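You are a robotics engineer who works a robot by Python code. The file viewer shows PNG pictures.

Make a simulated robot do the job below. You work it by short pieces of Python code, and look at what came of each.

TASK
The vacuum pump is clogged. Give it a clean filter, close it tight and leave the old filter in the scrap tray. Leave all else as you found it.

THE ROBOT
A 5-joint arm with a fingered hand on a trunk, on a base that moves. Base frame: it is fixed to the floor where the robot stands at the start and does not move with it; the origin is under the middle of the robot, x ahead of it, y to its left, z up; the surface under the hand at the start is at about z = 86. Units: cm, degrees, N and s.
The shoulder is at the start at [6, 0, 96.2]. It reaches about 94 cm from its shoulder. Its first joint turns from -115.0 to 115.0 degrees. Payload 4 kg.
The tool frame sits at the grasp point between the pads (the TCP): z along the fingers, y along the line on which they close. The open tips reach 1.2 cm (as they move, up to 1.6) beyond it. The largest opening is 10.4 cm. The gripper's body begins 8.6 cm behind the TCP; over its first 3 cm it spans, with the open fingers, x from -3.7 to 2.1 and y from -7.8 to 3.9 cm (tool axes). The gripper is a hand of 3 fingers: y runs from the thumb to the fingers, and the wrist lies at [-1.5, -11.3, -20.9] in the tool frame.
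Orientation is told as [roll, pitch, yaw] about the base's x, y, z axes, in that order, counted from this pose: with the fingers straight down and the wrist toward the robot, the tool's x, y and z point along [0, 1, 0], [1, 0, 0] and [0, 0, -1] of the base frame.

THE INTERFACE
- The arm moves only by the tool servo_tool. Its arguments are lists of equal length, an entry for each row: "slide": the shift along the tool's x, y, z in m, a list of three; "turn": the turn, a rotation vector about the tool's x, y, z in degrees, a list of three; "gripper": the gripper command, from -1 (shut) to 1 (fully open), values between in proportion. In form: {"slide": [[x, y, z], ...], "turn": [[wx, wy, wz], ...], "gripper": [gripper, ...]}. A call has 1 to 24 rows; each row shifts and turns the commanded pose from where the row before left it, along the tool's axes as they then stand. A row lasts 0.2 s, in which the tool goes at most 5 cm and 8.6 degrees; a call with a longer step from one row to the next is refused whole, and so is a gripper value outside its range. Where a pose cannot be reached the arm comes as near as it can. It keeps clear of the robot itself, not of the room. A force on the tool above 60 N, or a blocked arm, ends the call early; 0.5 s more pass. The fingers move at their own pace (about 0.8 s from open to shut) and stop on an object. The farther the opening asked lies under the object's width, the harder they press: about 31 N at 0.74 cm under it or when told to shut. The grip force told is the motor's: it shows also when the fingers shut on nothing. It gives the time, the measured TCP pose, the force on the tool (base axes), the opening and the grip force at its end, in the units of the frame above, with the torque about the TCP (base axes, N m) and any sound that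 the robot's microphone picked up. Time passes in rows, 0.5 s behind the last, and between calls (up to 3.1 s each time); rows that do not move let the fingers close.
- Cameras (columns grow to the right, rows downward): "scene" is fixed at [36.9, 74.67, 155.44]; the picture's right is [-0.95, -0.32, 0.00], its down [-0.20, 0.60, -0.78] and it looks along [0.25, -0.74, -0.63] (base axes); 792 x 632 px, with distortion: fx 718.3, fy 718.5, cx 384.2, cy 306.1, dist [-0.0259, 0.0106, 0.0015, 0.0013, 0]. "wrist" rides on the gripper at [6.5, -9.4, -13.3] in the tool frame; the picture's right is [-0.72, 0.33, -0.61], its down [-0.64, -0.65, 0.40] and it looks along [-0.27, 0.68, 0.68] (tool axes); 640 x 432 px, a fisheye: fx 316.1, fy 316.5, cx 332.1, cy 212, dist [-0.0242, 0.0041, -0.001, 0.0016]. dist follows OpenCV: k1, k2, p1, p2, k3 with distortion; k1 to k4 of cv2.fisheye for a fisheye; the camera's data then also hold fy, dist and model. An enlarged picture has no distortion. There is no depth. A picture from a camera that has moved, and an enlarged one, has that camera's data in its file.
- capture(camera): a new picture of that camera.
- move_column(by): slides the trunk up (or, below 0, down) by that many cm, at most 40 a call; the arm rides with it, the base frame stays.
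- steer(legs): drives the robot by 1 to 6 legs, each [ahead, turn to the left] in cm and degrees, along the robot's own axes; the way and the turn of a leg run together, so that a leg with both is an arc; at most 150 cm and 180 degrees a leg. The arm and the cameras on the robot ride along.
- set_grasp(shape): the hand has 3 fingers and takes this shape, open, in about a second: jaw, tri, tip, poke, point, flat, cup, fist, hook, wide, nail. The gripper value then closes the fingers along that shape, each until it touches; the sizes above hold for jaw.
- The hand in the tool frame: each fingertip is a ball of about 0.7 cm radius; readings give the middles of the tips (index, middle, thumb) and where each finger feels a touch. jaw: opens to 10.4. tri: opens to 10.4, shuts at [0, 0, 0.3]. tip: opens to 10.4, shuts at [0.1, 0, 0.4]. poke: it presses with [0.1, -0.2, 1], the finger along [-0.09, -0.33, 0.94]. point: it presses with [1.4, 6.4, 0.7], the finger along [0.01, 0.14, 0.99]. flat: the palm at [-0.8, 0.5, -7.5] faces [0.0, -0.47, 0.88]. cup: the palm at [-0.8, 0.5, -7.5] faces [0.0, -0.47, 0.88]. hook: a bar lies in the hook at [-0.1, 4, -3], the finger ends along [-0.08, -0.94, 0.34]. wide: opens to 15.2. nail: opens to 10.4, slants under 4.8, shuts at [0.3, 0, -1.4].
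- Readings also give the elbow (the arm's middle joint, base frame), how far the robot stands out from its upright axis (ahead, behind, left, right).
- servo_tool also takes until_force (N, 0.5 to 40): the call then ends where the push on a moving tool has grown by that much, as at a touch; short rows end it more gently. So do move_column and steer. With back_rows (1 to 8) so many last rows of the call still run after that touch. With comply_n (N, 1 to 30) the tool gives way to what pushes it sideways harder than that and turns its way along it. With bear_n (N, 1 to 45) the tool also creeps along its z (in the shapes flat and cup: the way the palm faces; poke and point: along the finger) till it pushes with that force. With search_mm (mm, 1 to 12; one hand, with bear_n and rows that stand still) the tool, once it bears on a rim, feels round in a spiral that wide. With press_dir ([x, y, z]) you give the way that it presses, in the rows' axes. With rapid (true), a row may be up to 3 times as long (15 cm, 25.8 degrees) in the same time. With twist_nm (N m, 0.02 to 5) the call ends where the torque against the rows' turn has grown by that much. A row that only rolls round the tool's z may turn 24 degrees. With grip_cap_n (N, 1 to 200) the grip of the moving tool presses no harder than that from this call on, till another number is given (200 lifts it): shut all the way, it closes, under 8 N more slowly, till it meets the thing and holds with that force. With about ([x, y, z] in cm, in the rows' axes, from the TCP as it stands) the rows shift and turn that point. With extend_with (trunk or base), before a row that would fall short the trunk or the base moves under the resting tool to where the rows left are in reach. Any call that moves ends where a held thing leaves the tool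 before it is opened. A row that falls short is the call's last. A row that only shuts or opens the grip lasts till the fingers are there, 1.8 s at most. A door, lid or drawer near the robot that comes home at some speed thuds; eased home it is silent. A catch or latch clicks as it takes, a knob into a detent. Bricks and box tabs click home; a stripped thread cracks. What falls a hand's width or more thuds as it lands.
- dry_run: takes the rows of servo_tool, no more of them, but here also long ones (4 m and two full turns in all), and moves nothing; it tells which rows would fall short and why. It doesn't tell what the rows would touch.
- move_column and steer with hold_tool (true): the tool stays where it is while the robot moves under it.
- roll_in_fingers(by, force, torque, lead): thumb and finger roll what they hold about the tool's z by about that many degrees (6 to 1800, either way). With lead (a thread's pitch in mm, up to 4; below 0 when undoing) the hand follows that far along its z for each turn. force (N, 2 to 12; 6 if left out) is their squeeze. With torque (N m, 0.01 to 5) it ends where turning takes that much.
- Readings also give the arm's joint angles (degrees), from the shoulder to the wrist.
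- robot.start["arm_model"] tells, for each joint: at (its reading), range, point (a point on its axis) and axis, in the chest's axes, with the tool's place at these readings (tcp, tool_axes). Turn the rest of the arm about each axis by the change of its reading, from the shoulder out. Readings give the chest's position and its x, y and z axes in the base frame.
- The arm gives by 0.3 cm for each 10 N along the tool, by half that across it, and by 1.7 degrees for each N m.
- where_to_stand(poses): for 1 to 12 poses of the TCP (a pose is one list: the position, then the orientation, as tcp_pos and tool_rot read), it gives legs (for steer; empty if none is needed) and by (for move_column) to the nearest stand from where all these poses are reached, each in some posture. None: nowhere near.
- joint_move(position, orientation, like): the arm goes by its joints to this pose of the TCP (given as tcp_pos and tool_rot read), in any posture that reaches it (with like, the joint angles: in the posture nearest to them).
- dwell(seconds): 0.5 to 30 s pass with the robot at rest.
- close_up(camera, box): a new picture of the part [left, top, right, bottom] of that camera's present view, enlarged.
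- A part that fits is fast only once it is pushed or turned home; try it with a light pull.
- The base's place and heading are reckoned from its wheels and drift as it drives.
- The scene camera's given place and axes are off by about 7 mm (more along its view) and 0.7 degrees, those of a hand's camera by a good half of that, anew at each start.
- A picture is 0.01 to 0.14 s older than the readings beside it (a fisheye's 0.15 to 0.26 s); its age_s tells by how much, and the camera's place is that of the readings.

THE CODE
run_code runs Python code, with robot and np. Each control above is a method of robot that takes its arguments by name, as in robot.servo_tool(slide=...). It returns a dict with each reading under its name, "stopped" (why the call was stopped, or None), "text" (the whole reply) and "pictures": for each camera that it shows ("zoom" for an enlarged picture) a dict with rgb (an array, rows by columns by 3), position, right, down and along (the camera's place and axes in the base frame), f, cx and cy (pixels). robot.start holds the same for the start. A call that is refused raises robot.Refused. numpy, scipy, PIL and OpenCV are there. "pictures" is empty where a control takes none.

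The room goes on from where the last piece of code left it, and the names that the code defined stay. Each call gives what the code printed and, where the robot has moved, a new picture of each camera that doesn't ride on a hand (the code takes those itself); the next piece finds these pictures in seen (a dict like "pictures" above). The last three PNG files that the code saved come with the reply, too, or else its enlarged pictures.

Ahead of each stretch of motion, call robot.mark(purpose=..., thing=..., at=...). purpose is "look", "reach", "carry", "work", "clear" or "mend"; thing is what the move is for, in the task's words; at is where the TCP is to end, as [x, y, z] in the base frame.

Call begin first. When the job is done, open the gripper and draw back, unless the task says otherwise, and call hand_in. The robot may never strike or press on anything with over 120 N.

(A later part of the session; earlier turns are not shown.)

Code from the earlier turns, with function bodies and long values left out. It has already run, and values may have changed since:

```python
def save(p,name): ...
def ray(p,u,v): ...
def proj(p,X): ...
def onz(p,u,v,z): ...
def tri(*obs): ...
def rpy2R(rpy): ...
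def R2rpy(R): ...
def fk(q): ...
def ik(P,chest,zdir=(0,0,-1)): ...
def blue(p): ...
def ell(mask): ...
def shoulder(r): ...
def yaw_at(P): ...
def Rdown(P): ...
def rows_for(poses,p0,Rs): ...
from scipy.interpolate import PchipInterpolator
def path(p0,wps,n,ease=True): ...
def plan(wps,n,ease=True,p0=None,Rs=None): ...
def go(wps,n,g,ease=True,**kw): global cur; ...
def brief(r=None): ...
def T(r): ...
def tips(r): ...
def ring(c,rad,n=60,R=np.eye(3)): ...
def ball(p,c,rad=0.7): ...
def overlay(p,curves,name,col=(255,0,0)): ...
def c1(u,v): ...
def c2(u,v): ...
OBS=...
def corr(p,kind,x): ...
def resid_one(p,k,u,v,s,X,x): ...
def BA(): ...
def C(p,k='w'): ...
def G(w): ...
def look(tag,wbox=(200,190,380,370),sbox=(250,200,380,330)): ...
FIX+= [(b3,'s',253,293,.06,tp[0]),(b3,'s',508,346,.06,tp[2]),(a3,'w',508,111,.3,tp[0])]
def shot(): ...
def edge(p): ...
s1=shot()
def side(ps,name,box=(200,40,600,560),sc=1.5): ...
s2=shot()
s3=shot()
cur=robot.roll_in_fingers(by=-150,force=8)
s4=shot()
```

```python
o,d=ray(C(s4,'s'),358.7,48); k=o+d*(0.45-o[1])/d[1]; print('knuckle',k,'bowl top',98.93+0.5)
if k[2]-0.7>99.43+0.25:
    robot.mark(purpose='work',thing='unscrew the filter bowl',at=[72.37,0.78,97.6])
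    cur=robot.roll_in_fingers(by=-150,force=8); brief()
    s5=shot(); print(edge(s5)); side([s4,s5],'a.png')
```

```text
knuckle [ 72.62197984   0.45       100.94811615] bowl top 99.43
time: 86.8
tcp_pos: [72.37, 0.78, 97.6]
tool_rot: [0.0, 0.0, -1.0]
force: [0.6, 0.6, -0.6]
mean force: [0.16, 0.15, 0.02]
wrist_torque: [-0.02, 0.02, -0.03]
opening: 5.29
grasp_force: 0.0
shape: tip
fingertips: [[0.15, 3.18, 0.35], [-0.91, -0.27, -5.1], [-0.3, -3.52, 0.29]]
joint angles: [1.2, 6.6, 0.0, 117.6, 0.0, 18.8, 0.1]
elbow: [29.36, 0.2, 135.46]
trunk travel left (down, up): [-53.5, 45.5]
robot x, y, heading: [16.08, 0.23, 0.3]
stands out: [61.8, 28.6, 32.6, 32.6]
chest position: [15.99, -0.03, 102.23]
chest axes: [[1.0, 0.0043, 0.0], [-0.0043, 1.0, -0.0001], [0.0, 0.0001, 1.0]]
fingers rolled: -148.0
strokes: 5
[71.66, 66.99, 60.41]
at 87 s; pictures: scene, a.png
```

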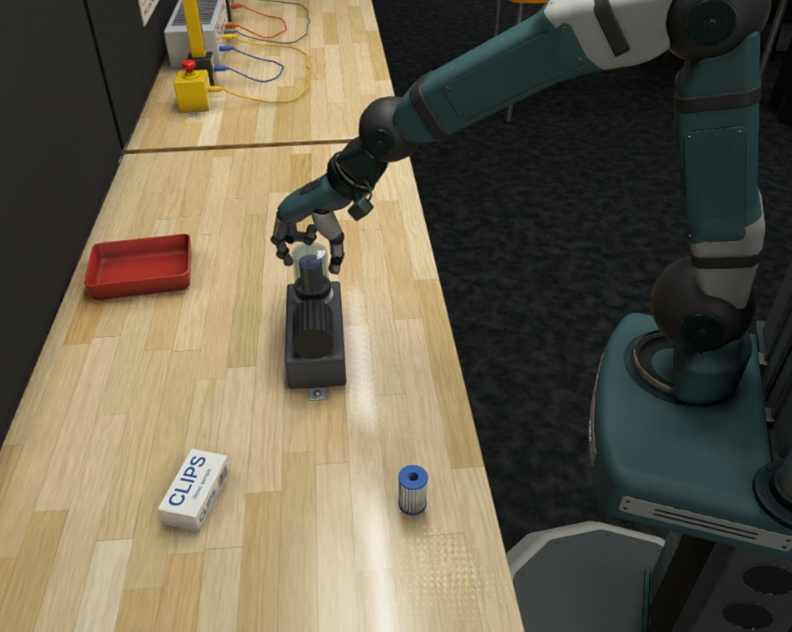

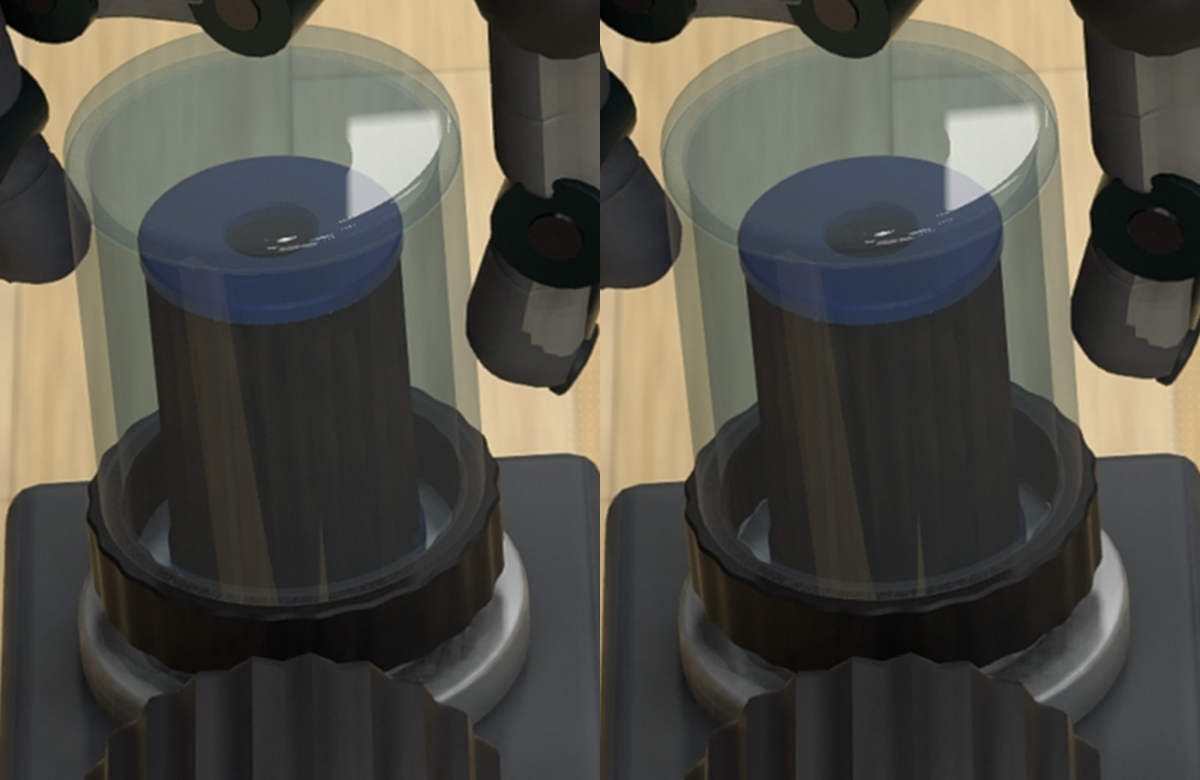

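```python
robot.mark(purpose='work',thing='lift the filter bowl off',at=[72.37,0.78,98.8])
cur=robot.servo_tool(slide=[[0,0,0]],turn=[[0,0,0]],gripper=[-1],grip_cap_n=12); brief(); r_bg=cur
a6,b6=look('p6')
cur=robot.servo_tool(slide=[[0,0,-0.003]]*4,turn=[[0,0,0]]*4,gripper=[-1]*4,until_force=4); brief()
a7,b7=look('p7')
```

```text
time: 88.0
tcp_pos: [72.37, 0.78, 97.58]
tool_rot: [0.0, 0.0, -1.0]
force: [-0.4, 0.4, -0.2]
mean force: [0.1, -0.11, -0.22]
wrist_torque: [0.02, 0.01, 0.02]
opening: 4.4
grasp_force: 11.8
shape: tip
fingertips: [[-0.01, 2.78, 0.38], [-0.82, -0.38, -5.24], [0.04, -2.97, 0.29]]
touch: [[0.13, 2.35, 0.37], -, [-0.08, -2.55, 0.32]]
joint angles: [1.2, 6.6, 0.0, 117.6, 0.0, 18.7, 0.1]
elbow: [29.36, 0.2, 135.46]
joints allow a turn about the tool's z of: [0.0, 0.0]
trunk travel left (down, up): [-53.5, 45.5]
robot x, y, heading: [16.08, 0.23, 0.3]
stands out: [61.6, 28.6, 32.6, 32.6]
chest position: [15.99, -0.03, 102.23]
chest axes: [[1.0, 0.0044, -0.0001], [-0.0044, 1.0, -0.0001], [0.0001, 0.0001, 1.0]]
time: 89.1
tcp_pos: [72.31, 0.71, 98.77]
tool_rot: [0.0, 0.0, -1.0]
force: [-0.2, 0.1, 0.2]
wrist_torque: [-0.01, 0.0, 0.01]
opening: 4.4
grasp_force: 11.3
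shape: tip
fingertips: [[-0.01, 2.78, 0.38], [-0.88, -0.31, -5.75], [0.04, -2.97, 0.29]]
touch: [[-0.01, 2.38, 0.4], -, [-0.15, -2.5, 0.26]]
joint angles: [1.2, 5.6, 0.0, 116.8, 0.0, 20.6, 0.1]
elbow: [29.13, -0.05, 135.58]
joints allow a turn about the tool's z of: [0.0, 0.0]
trunk travel left (down, up): [-53.5, 45.5]
robot x, y, heading: [16.08, 0.23, 0.3]
stands out: [61.5, 28.6, 32.6, 32.6]
chest position: [15.98, -0.04, 102.23]
chest axes: [[1.0, 0.0044, 0.0], [-0.0044, 1.0, -0.0001], [0.0, 0.0001, 1.0]]
at 89 s; pictures: scene, p6_s.png, p7_w.png, p7_s.png
```

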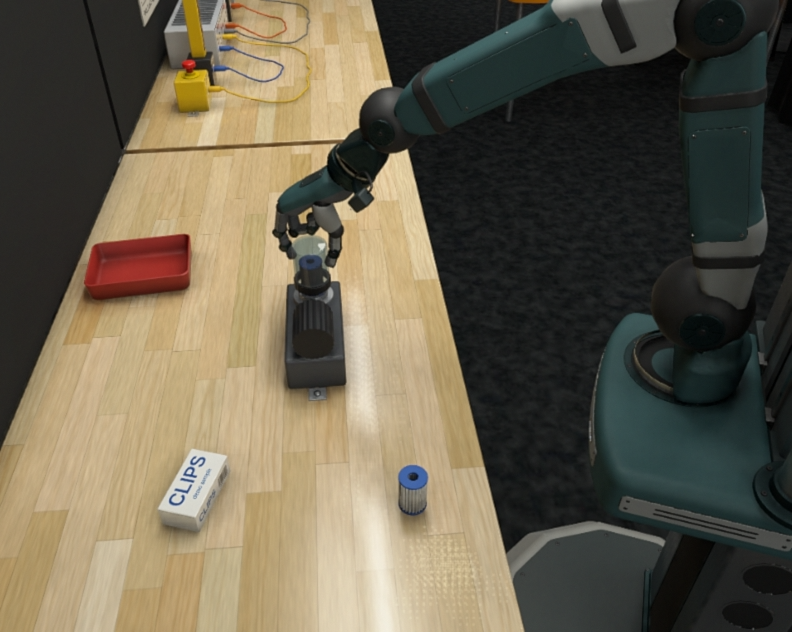

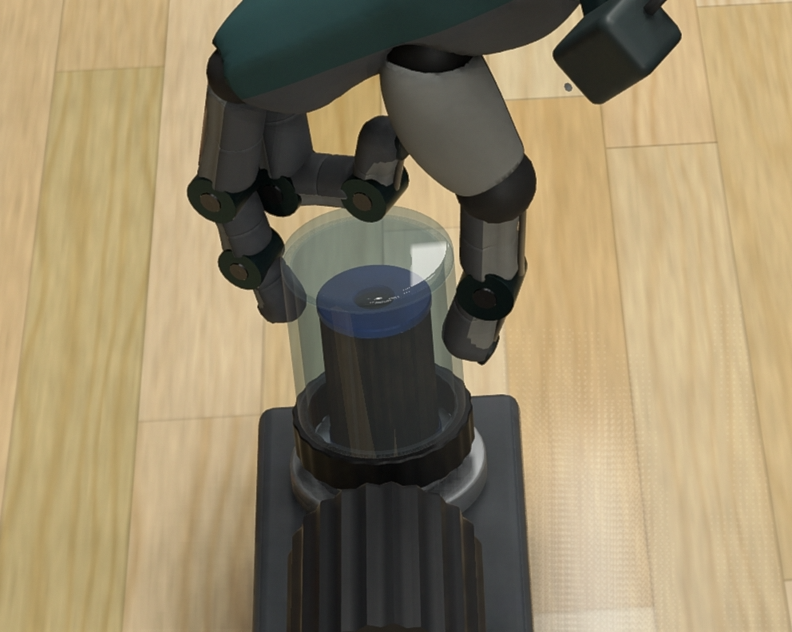

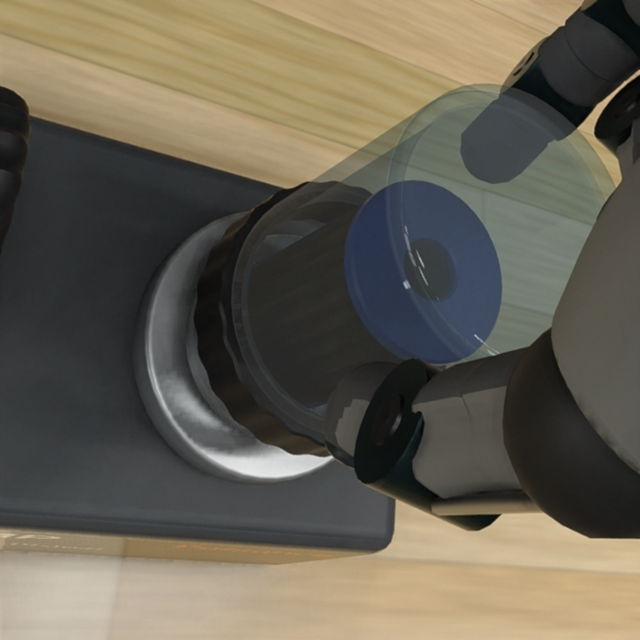

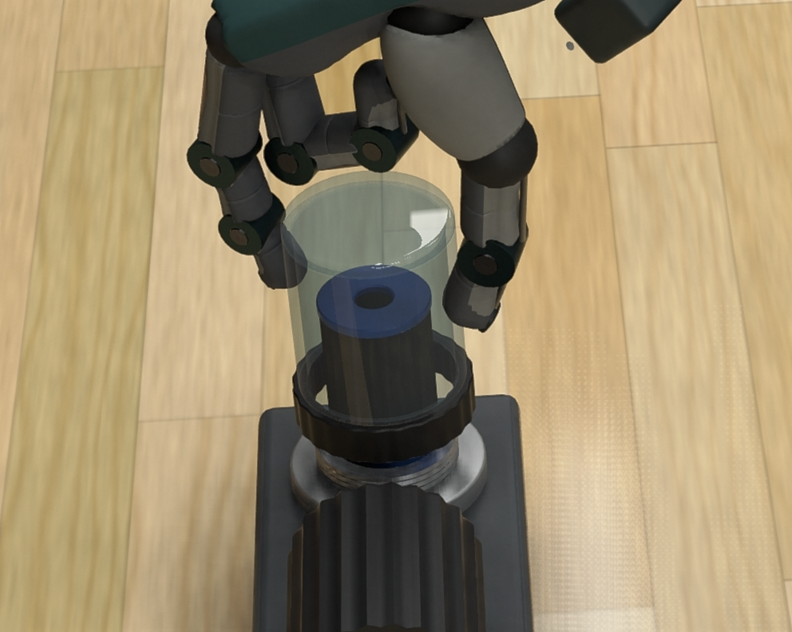

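```python
BOWL=np.array([69.0,-10.5])
def dense(wps,p0=None,vmax=3.0,vs=None,vend=0.5,acc=0.7):
    """points along a smooth path through wps with a gentle start and end"""
    p0=np.array(cur['tcp_pos']) if p0 is None else np.array(p0)
    pts=np.array([p0]+list(wps),float)
    s=np.r_[0,np.cumsum(np.linalg.norm(np.diff(pts,axis=0),axis=1))]
    f=PchipInterpolator(s,pts,axis=0)
    L=s[-1]; x=0; out=[]; v0=vs or 0.6
    while x<L-1e-6:
        v=min(vmax,np.sqrt(v0**2+2*acc*x),np.sqrt(vend**2+2*acc*max(L-x-vend,0))*0.85+0.05)
        x+=v; out.append(x)
    out=np.array(out)*L/out[-1]
    return f(out)
def run(pts,g,**kw):
    global cur
    sl,tu=rows_for([(P,Rdown(P)) for P in pts],cur['tcp_pos'],rpy2R(cur['tool_rot']))
    gs=list(g) if hasattr(g,'__len__') else [g]*len(sl)
    assert len(sl)<=24,len(sl)
    cur=robot.servo_tool(slide=sl,turn=tu,gripper=gs,**kw); return cur
def short(r=None):
    r=r or cur
    print({k:r.get(k) for k in ['time','tcp_pos','tool_rot','force','mean force','wrist_torque','opening','grasp_force','fingertips','touch','stopped'] if r.get(k) is not None})
    for l in r['text'].split('\n'):
        if any(w in l for w in ['sound','heard','click','thud','sank','went','short','rolled','strokes','search','felt']): print('  >',l)
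pts=dense([(72.33,0.76,101.5),(72.33,0.76,104.0),(71.9,-1.0,105.0),(70.2,-6.5,103.3),(69.05,-10.3,97.5),(69,-10.5,92.0)],vmax=2.6)
print(pts.round(2))
robot.mark(purpose='carry',thing='filter bowl, to the bench beside the pump',at=[69,-10.5,91.1])
run(pts,-1); short()
run([(69,-10.5,z) for z in np.arange(91.75,90.3,-0.2)],-1,until_force=2); short()
r_bs=cur
a8,b8=look('p8',sbox=(280,200,410,330))
```

```text
[[ 72.32   0.73  99.36]
 [ 72.33   0.75 100.44]
 [ 72.33   0.76 102.11]
 [ 72.32   0.7  104.19]
 [ 71.7   -1.71 104.96]
 [ 70.92  -4.23 104.35]
 [ 70.22  -6.43 103.34]
 [ 69.67  -8.25 101.73]
 [ 69.21  -9.77  99.4 ]
 [ 69.04 -10.34  96.98]
 [ 69.01 -10.44  94.94]
 [ 69.   -10.49  93.39]
 [ 69.   -10.5   92.5 ]
 [ 69.   -10.5   92.  ]]
{'time': 92.3, 'tcp_pos': [69.24, -10.46, 92.11], 'tool_rot': [-0.2, -0.2, -14.1], 'force': [-0.4, -0.3, -0.4], 'wrist_torque': [0.0, 0.0, 0.0], 'opening': 4.4, 'grasp_force': 12.2, 'fingertips': [[-0.01, 2.78, 0.38], [-0.88, -0.31, -5.75], [0.04, -2.97, 0.29]], 'touch': [[0.09, 2.49, 0.39], None, [-0.03, -2.57, 0.34]]}
{'time': 94.3, 'tcp_pos': [68.83, -10.54, 90.83], 'tool_rot': [0.1, 0.2, -14.6], 'force': [-0.9, 0.1, 1.1], 'wrist_torque': [-0.03, 0.03, -0.01], 'opening': 4.4, 'grasp_force': 12.3, 'fingertips': [[-0.01, 2.78, 0.38], [-0.88, -0.31, -5.75], [0.04, -2.97, 0.29]], 'touch': [[-0.04, 2.42, 0.36], None, [-0.06, -2.5, 0.29]], 'stopped': "stopped in row 8: the force on the tool changed by as much as was asked; the commanded pose now lies on the row's line, as far along as the tool got"}
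at 94 s; pictures: scene, p8_w.png, p8_s.png
```

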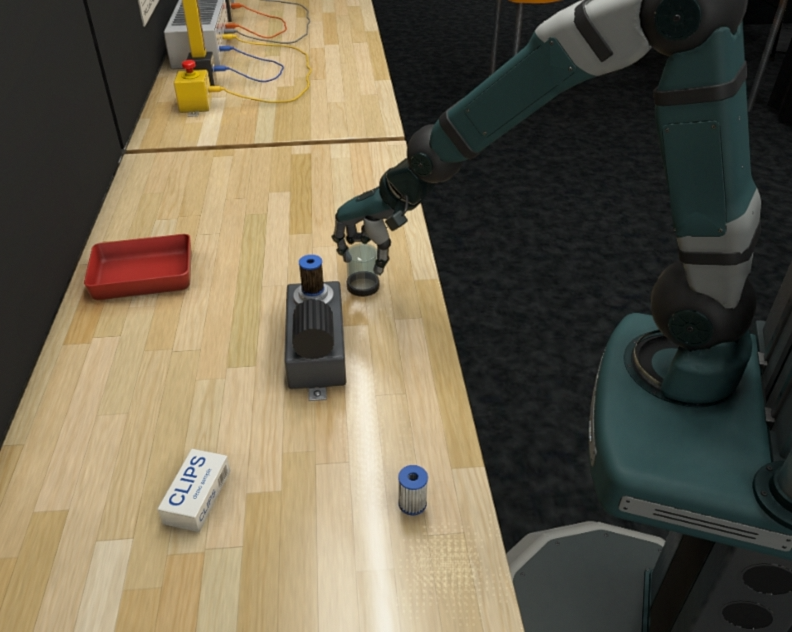

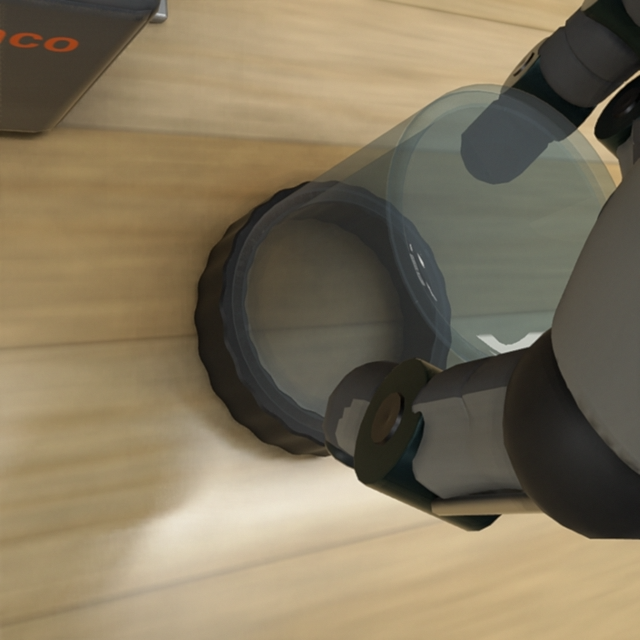

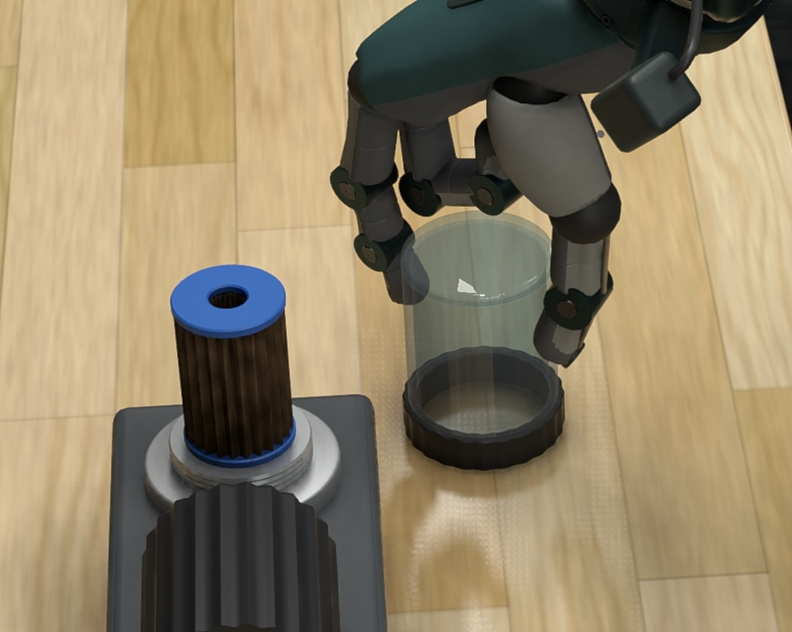

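```python
CMD=[np.array([68.8,-10.54,90.83]),rpy2R(cur['tool_rot'])]
def run(pts,g,**kw):
    global cur
    poses=[(np.array(P,float),Rdown(P)) for P in pts]
    sl,tu=rows_for(poses,CMD[0],CMD[1])
    gs=list(g) if hasattr(g,'__len__') else [g]*len(sl)
    assert len(sl)<=24,len(sl)
    cur=robot.servo_tool(slide=sl,turn=tu,gripper=[float(x) for x in gs],**kw)
    if cur['stopped'] or 'bear_n' in kw or 'comply_n' in kw:
        allp=np.array([CMD[0]]+[p for p,_ in poses]); m=np.array(cur['tcp_pos'])
        best=None
        for a,b in zip(allp[:-1],allp[1:]):
            L=np.dot(b-a,b-a); t=0 if L<1e-9 else np.clip(np.dot(m-a,b-a)/L,0,1); q=a+t*(b-a)
            if best is None or np.linalg.norm(q-m)<np.linalg.norm(best-m): best=q
        if 'bear_n' in kw or 'comply_n' in kw: best=m
        CMD[0]=best; CMD[1]=Rdown(best)
    else:
        CMD[0],CMD[1]=poses[-1]
    return cur
def grip(g,**kw):
    global cur
    cur=robot.servo_tool(slide=[[0,0,0]],turn=[[0,0,0]],gripper=[float(g)],**kw); return cur
robot.mark(purpose='clear',thing='filter bowl',at=[68.8,-10.54,90.83])
grip(G(6.3)); short()
robot.mark(purpose='reach',thing='old filter',at=[72.33,0.78,97.1])
pts=dense([(68.8,-10.54,93.0),(68.9,-10.3,94.9),(70.6,-7.0,96.9),(72.1,-3.0,97.2),(72.33,0.78,97.15)],p0=CMD[0],vmax=2.6)
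print(pts.round(2))
run(pts,G(6.3)); short()
a9,b9=look('p9'); r9=cur
```

```text
{'time': 95.8, 'tcp_pos': [68.84, -10.54, 90.82], 'tool_rot': [0.1, 0.2, -14.6], 'force': [-1.3, 0.4, -0.1], 'mean force': [0.05, 0.15, 0.0], 'wrist_torque': [0.04, 0.0, 0.05], 'opening': 6.36, 'grasp_force': 0.0, 'fingertips': [[0.04, 3.91, 0.41], [-0.93, -0.25, -4.84], [0.03, -4.05, 0.32]]}
[[ 68.8  -10.54  91.43]
 [ 68.8  -10.54  92.51]
 [ 68.84 -10.44  94.23]
 [ 69.3   -9.54  95.83]
 [ 70.53  -7.15  96.87]
 [ 71.6   -4.81  97.13]
 [ 72.15  -2.56  97.2 ]
 [ 72.28  -0.83  97.19]
 [ 72.33   0.3   97.17]
 [ 72.33   0.78  97.15]]
{'time': 98.3, 'tcp_pos': [72.36, 0.83, 97.14], 'tool_rot': [-0.1, 0.1, -0.8], 'force': [0.1, 0.7, -0.2], 'wrist_torque': [-0.02, -0.02, 0.01], 'opening': 6.36, 'grasp_force': 0.2, 'fingertips': [[0.04, 3.91, 0.41], [-0.9, -0.39, -4.71], [0.03, -4.05, 0.32]]}
at 98 s; pictures: scene, p9_w.png, p9_s.png
```

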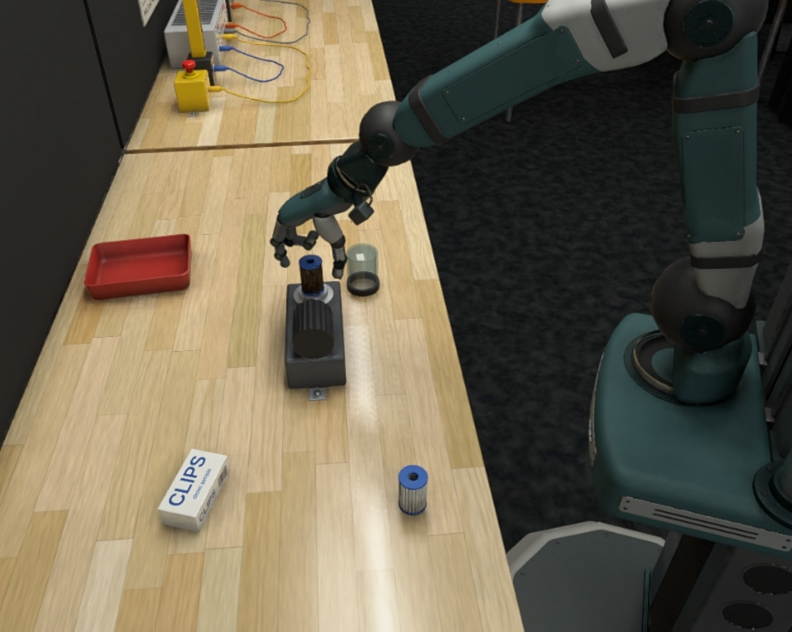

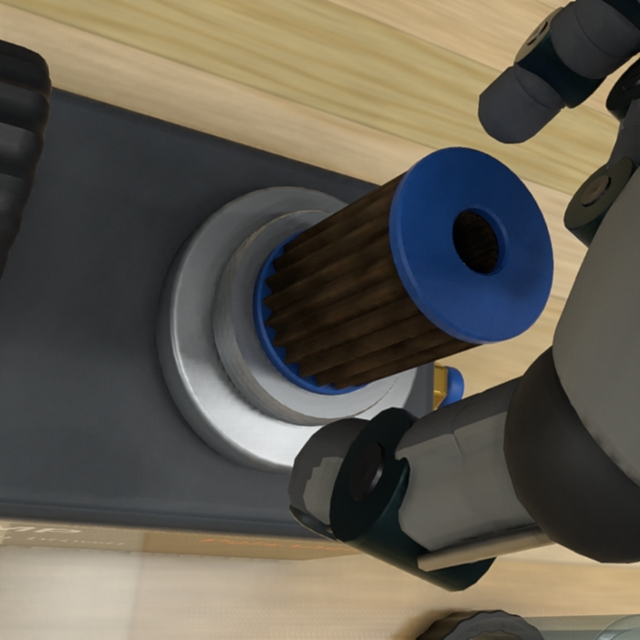

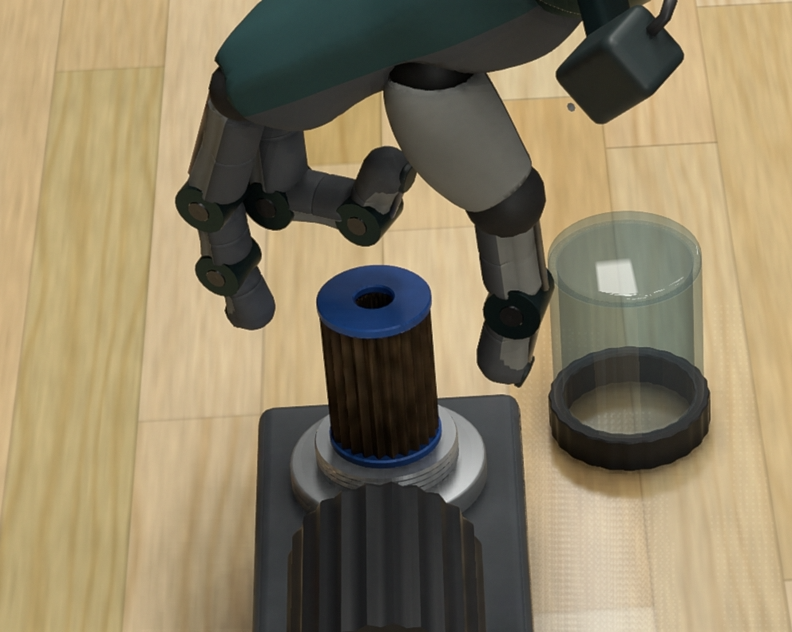

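```python
robot.mark(purpose='work',thing='pull the old filter off its seat',at=[72.33,0.78,100.2])
grip(-1,grip_cap_n=14); short(); r10=cur
a10,b10=look('p10'); s_old=shot()
run([(72.33,0.78,z) for z in np.arange(97.45,100.3,0.4)],-1,until_force=14); short(); r11=cur
a11,b11=look('p11')
```

```text
{'time': 100.6, 'tcp_pos': [72.41, 0.84, 97.14], 'tool_rot': [-0.1, 0.0, -0.8], 'force': [1.1, -1.2, 0.4], 'mean force': [0.33, 0.07, 0.06], 'wrist_torque': [0.01, -0.03, 0.01], 'opening': 2.66, 'grasp_force': 13.9, 'fingertips': [[0.14, 1.7, 0.37], [-0.88, -0.4, -5.2], [-0.04, -2.25, 0.37]], 'touch': [[-0.01, 1.36, 0.34], None, [0.16, -1.75, 0.29]]}
{'time': 102.5, 'tcp_pos': [72.38, 0.92, 100.22], 'tool_rot': [0.0, 0.0, -0.8], 'force': [-0.7, -0.9, 0.8], 'wrist_torque': [0.01, 0.01, 0.0], 'opening': 2.53, 'grasp_force': 14.5, 'fingertips': [[-0.03, 1.77, 0.39], [-0.75, -0.28, -5.97], [0.12, -2.33, 0.31]], 'touch': [[-0.01, 1.34, 0.42], None, [0.12, -1.79, 0.24]]}
at 103 s; pictures: scene, p10_s.png, p11_w.png, p11_s.png
```

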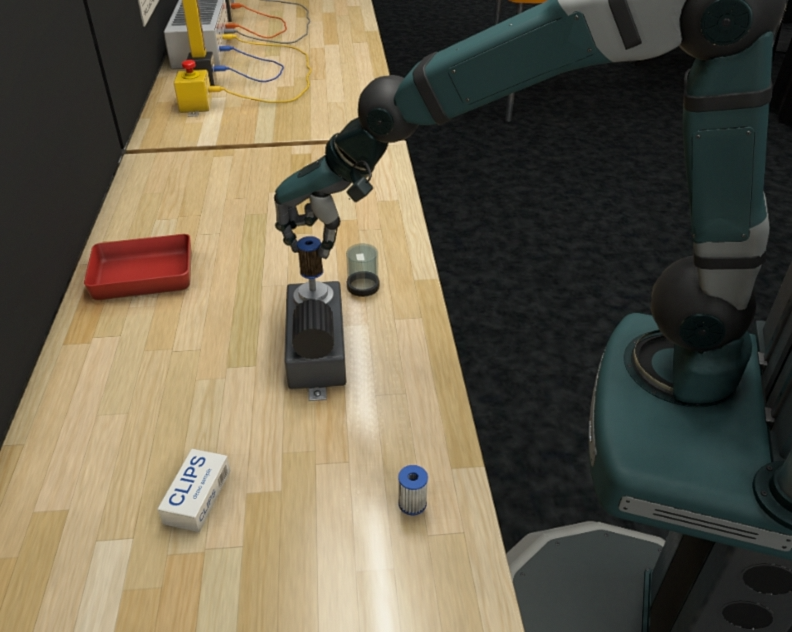

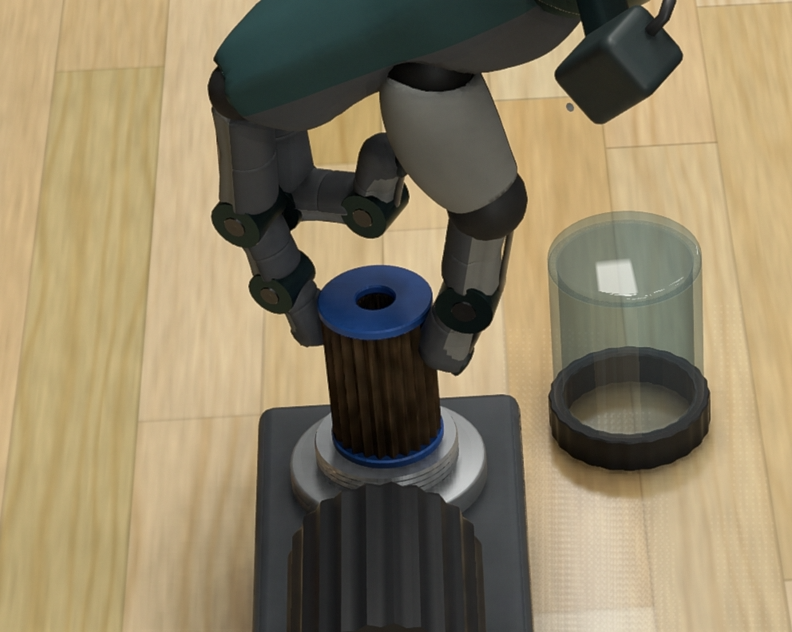

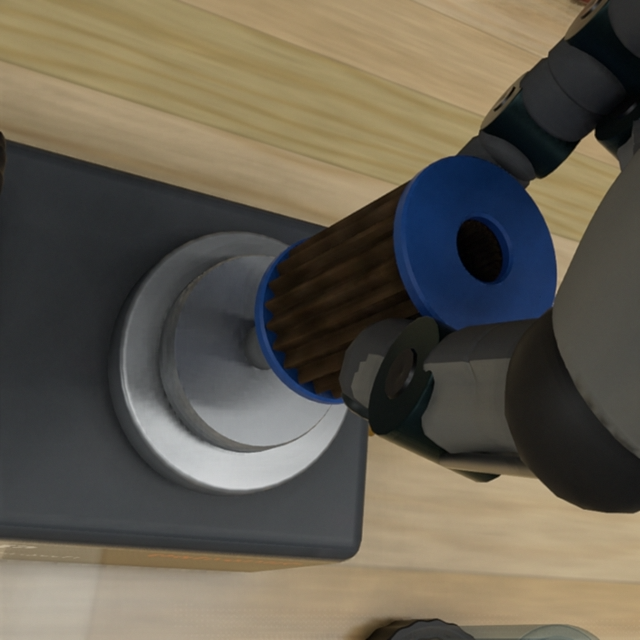

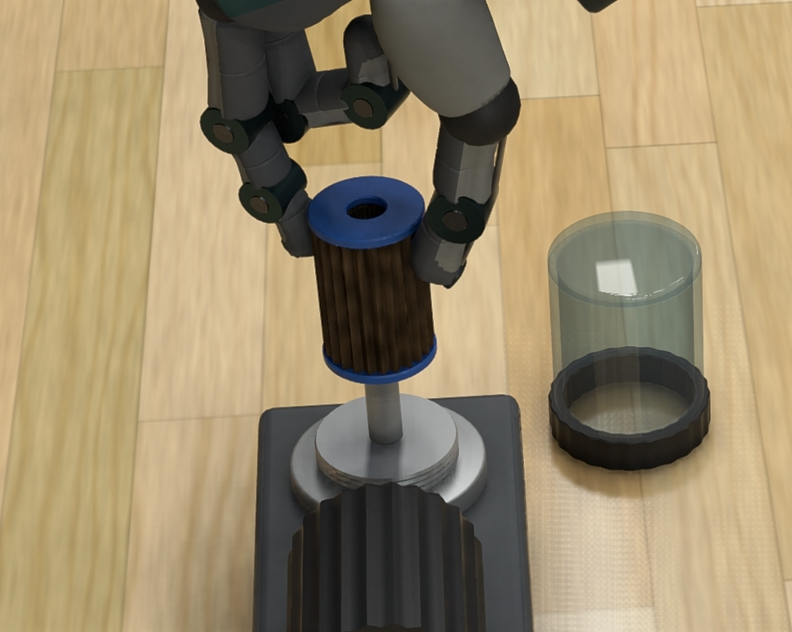

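```python
pts=dense([(72.33,0.78,101.4),(72.36,0.78,102.6),(75.0,0.4,103.5),(89,-1.8,100.3),(98.0,-3.25,96.0),(100.3,-3.6,93.2),(100.5,-3.6,91.3)],p0=CMD[0],vmax=3.6,vs=0.9)
print(pts.round(2))
sl,tu=rows_for([(P,Rdown(P)) for P in pts],*CMD)
d=robot.dry_run(slide=sl,turn=tu,gripper=[-1]*len(sl)); print(d['text'])
if 'every row is in reach' in d['text']:
    robot.mark(purpose='carry',thing='old filter, to the scrap tray',at=[100.5,-3.6,90.2])
    run(pts,-1); short()
    run([(100.5,-3.6,z) for z in np.arange(91.05,89.4,-0.2)],-1,until_force=2); short()
    a12,b12=look('p12',sbox=(70,180,220,320))
```

```text
[[ 72.33   0.78 101.14]
 [ 72.36   0.78 102.58]
 [ 74.04   0.54 103.4 ]
 [ 76.67   0.15 103.43]
 [ 79.8   -0.34 102.96]
 [ 83.29  -0.89 102.1 ]
 [ 86.72  -1.44 101.04]
 [ 90.06  -1.97  99.95]
 [ 93.44  -2.52  98.64]
 [ 96.34  -2.99  97.15]
 [ 98.43  -3.32  95.65]
 [ 99.96  -3.56  94.02]
 [100.39  -3.6   92.66]
 [100.48  -3.6   91.8 ]
 [100.5   -3.6   91.3 ]]
every row is in reach
fingertips at the last pose, as now bent (base frame): [[102.4, -3.7, 90.9], [100.2, -4.3, 97.2], [98.3, -3.3, 91.0]]
{'time': 106.0, 'tcp_pos': [100.72, -3.6, 91.31], 'tool_rot': [0.1, 0.0, -3.9], 'force': [0.3, -1.0, 0.1], 'wrist_torque': [-0.02, -0.02, -0.02], 'opening': 2.41, 'grasp_force': 13.7, 'fingertips': [[-0.05, 1.72, 0.43], [-0.84, -0.18, -5.92], [0.02, -2.33, 0.27]], 'touch': [[0.06, 1.34, 0.39], None, [-0.02, -1.75, 0.34]]}
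{'time': 107.7, 'tcp_pos': [100.62, -3.6, 90.51], 'tool_rot': [0.1, 0.0, -3.9], 'force': [-0.7, 0.9, 0.6], 'wrist_torque': [0.02, 0.02, 0.0], 'opening': 2.43, 'grasp_force': 13.9, 'fingertips': [[-0.05, 1.72, 0.43], [-0.84, -0.18, -5.92], [0.02, -2.33, 0.27]], 'touch': [[0.05, 1.25, 0.4], None, [-0.06, -1.73, 0.28]], 'stopped': "stopped in row 6: the force on the tool changed by as much as was asked; the commanded pose now lies on the row's line, as far along as the tool got"}
at 108 s; pictures: scene, p12_w.png, p12_s.png
```

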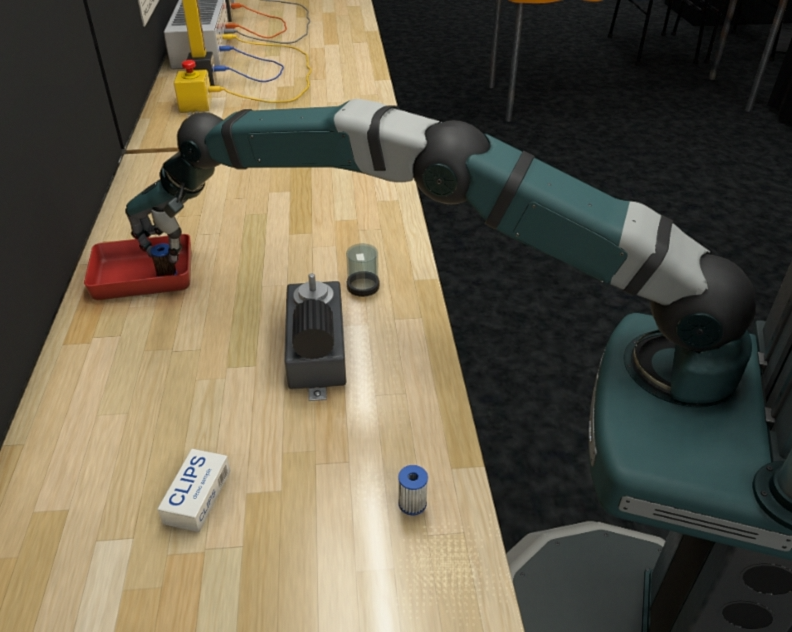

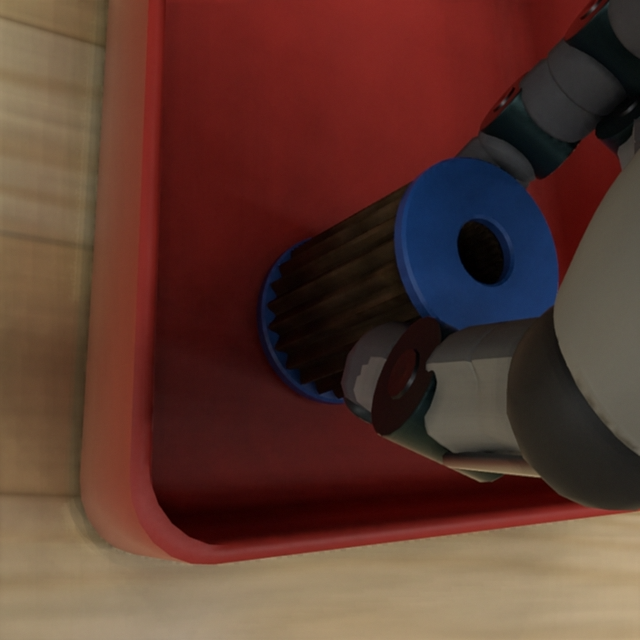

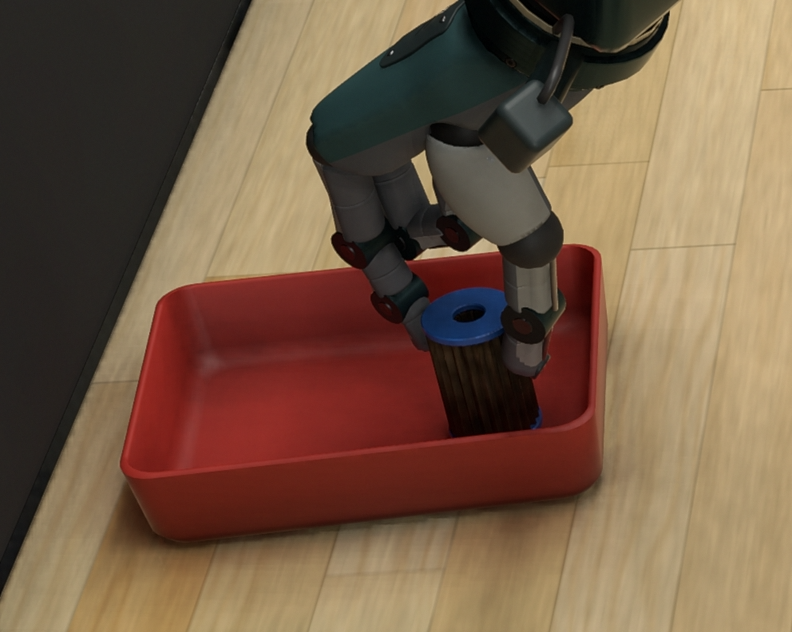

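```python
robot.mark(purpose='clear',thing='old filter in the scrap tray',at=[100.5,-3.6,90.5])
grip(G(4.8)); short()
pts=dense([(100.5,-3.6,92.3),(100.2,-3.4,93.9),(96,0.0,96.8),(72,16.5,101.5),(55,25,97.5),(50.2,26.2,94.4),(50.0,26.35,93.0)],p0=CMD[0],vmax=4.6,vs=0.8,acc=0.9)
print(len(pts),pts.round(2))
sl,tu=rows_for([(P,Rdown(P)) for P in pts],*CMD)
d=robot.dry_run(slide=sl,turn=tu,gripper=[-1]*len(sl)); print(d['text'])
if 'every row is in reach' in d['text']:
    robot.mark(purpose='reach',thing='clean filter',at=[50.0,26.35,93.0])
    run(pts,np.interp(np.arange(len(pts)),[3,10],[G(4.8),G(5.6)])); short(); r13=cur
    a13,b13=look('p13',sbox=(350,400,480,530)); s_pin=shot(); save(s_pin,'pin.png')
```

```text
{'time': 108.8, 'tcp_pos': [100.62, -3.6, 90.47], 'tool_rot': [0.1, 0.0, -3.9], 'force': [-0.1, -0.6, -0.1], 'mean force': [0.16, -0.2, 0.69], 'wrist_torque': [-0.01, -0.01, 0.01], 'opening': 4.84, 'grasp_force': 0.1, 'fingertips': [[-0.03, 3.21, 0.4], [-0.83, -0.44, -4.96], [0.04, -3.34, 0.32]]}
20 [[100.5   -3.6   91.31]
 [100.47  -3.58  92.76]
 [ 99.84  -3.13  94.52]
 [ 97.82  -1.46  96.02]
 [ 94.95   0.8   97.18]
 [ 91.52   3.37  98.3 ]
 [ 87.9    6.03  99.33]
 [ 84.16   8.69 100.19]
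 [ 80.34  11.3  100.86]
 [ 76.48  13.8  101.31]
 [ 72.6   16.15 101.5 ]
 [ 68.67  18.42 101.29]
 [ 64.63  20.69 100.56]
 [ 60.56  22.77  99.45]
 [ 56.94  24.33  98.22]
 [ 53.93  25.29  97.08]
 [ 51.31  25.88  95.74]
 [ 50.22  26.19  94.47]
 [ 50.03  26.31  93.51]
 [ 50.    26.35  93.  ]]
every row is in reach
fingertips at the last pose, as now bent (base frame): [[52.5, 28.5, 92.6], [50.3, 25.5, 97.9], [47.6, 24.2, 92.7]]
{'time': 113.3, 'tcp_pos': [49.85, 26.34, 92.94], 'tool_rot': [0.1, 0.0, 41.0], 'force': [0.1, -0.2, 0.6], 'wrist_torque': [0.03, 0.03, -0.01], 'opening': 5.54, 'grasp_force': 0.1, 'fingertips': [[-0.03, 3.41, 0.42], [-0.83, -0.4, -4.77], [0.01, -3.52, 0.31]]}
at 113 s; pictures: scene, p13_w.png, p13_s.png, pin.png
```

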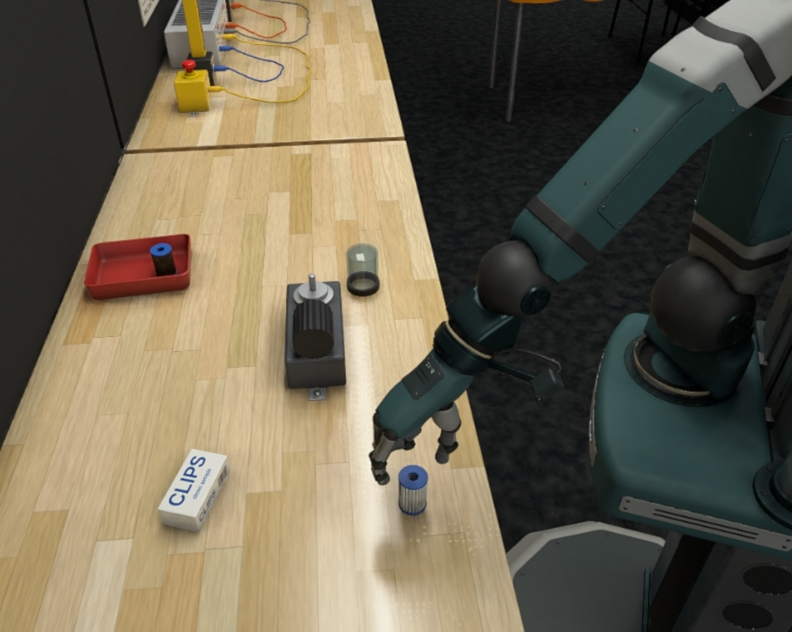

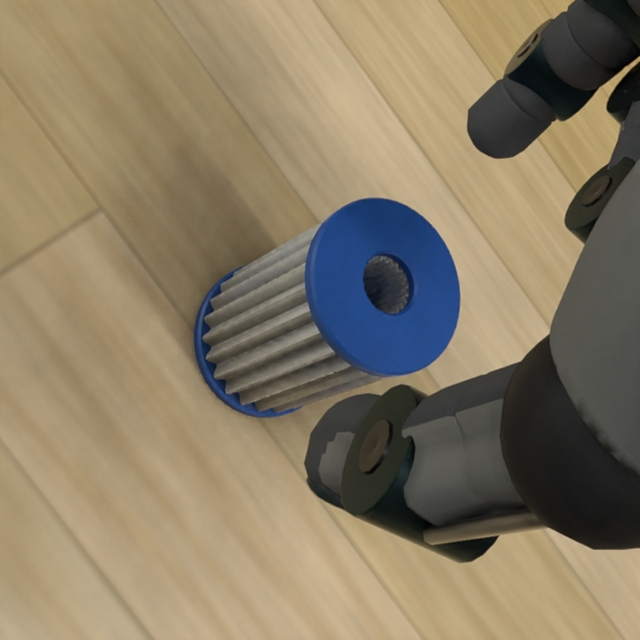

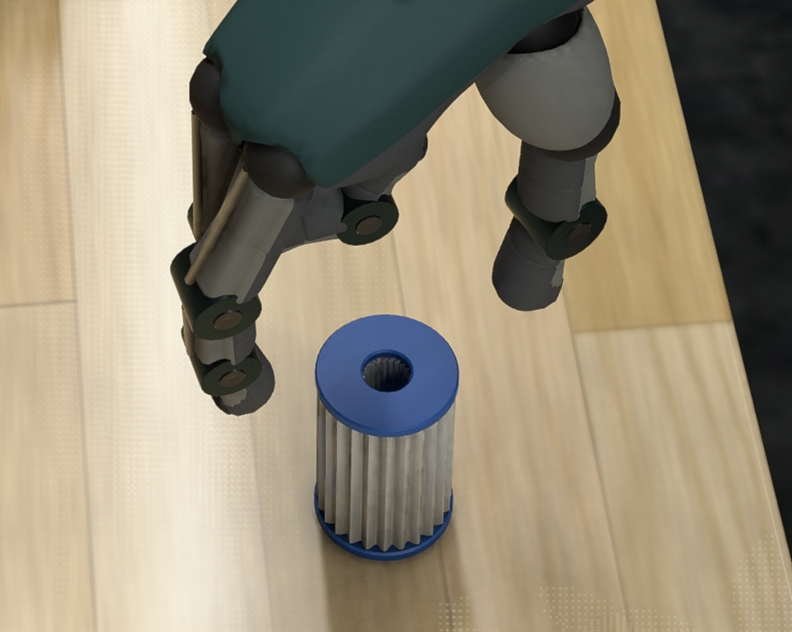

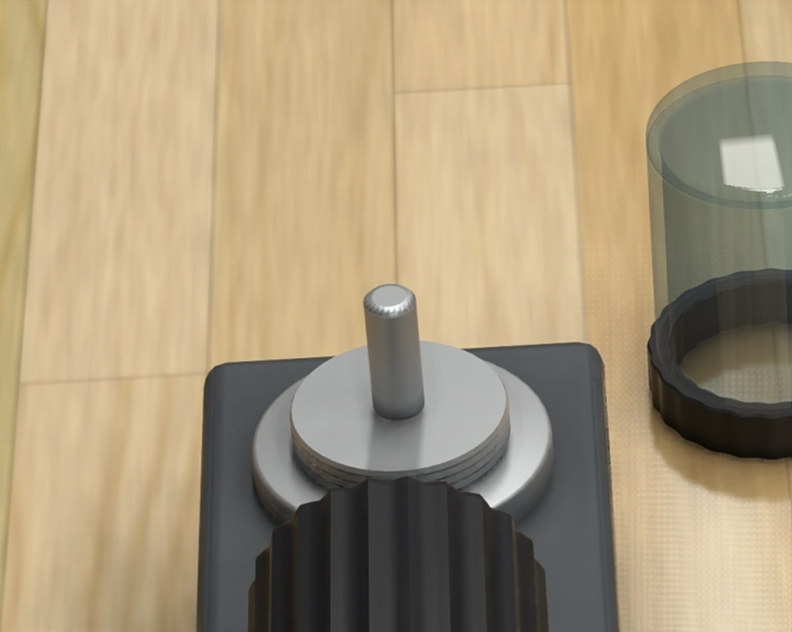

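```python
def hole(p):
    e=ell(blue(p)); return e
for p in (a9,a10,a11,a13,b13,b9): print([(a,np.round(e[0],1).tolist(),np.round(e[1],1).tolist()) for a,e in hole(p)])
OBS['new'].append((a13,'w',388.5,285,.08)); OBS['old'].append((a9,'w',479,241,.1))
tp=tips(r13); FIX+=[(b13,'s',243,385,.08,tp[0]),(b13,'s',527,278,.08,tp[2])]
CX,PT=BA()
c=PT['new']; cv=[ring(c,1.65),ring(c,.59),ring(c+[0,0,-4.9],1.65)]
overlay(C(a13),cv+[ball(C(a13),t) for t in tp],'a.png'); overlay(C(b13,'s'),cv+[ball(C(b13,'s'),t) for t in tp],'b.png')
c=PT['old']; overlay(C(s_pin,'s'),[ring([c[0],c[1],93.15],.5),ring([c[0],c[1],93.15],2.08),ring([c[0],c[1],95.65],.35)],'c.png')
p,R=T(r9); print('old in tool',R.T@(PT['old']-p)); p,R=T(r13); print('new in tool',R.T@(PT['new']-p))
```

```text
[(23637, [470.7, 245.1], [152.2, 197.9]), (2515, [475.8, 241.4], [45.1, 71.2]), (1429, [343.1, 301.2], [166.4, 180.9])]
[(21713, [472.9, 246.8], [155.0, 180.4]), (2558, [479.6, 251.8], [45.5, 72.0]), (1406, [360.0, 305.6], [183.0, 201.2])]
[(21108, [473.2, 245.5], [152.1, 179.0]), (2678, [480.3, 251.1], [46.2, 74.1]), (1403, [360.6, 308.8], [185.2, 205.8])]
[(20790, [382.4, 286.5], [148.2, 178.7]), (2192, [386.6, 283.7], [45.2, 61.9]), (906, [270.1, 337.5], [143.0, 152.3])]
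[(13297, [387.1, 375.2], [119.8, 141.3]), (1465, [386.7, 373.2], [37.5, 49.8]), (640, [354.0, 395.2], [202.8, 332.2])]
[(5978, [375.4, 301.6], [69.7, 109.3]), (664, [374.5, 299.0], [20.3, 42.3]), (459, [371.2, 410.1], [98.7, 141.2])]
cost 10.892077129032566 params [-0.03 -0.38  0.03 -0.02  0.2   0.59  0.05  0.13  0.45 -0.2  -0.17 -0.18
  0.17 -0.04 -0.06]
old [72.21  0.78 98.03] [0.08 0.08 0.11]
new [49.78 26.41 91.14] [0.07 0.05 0.09]
screw [66.69 13.78 86.51] [0.18 0.22 0.26]
pc [70.14 -4.03 91.45] [0.17 0.22 0.27]
cA [75.54 37.83 89.23] [0.17 0.11 0.21]
cB [71.13 37.4  89.15] [0.15 0.1  0.21]
cC [71.85 28.81 89.2 ] [0.12 0.09 0.14]
cD [76.28 29.18 89.21] [0.13 0.1  0.14]
t1 [107.99   6.13  89.47] [0.4  0.23 0.3 ]
t2 [113.28  -3.48  89.52] [0.51 0.32 0.36]
t3 [94.46 -1.08 89.7 ] [0.34 0.24 0.32]
t4 [ 99.3  -10.16  90.07] [0.92 1.01 0.78]
old in tool [-0.05308423 -0.15219532 -0.88930298]
new in tool [ 0.09327809 -0.00630478  1.80047404]
at 113 s; pictures: a.png, b.png, c.png
```

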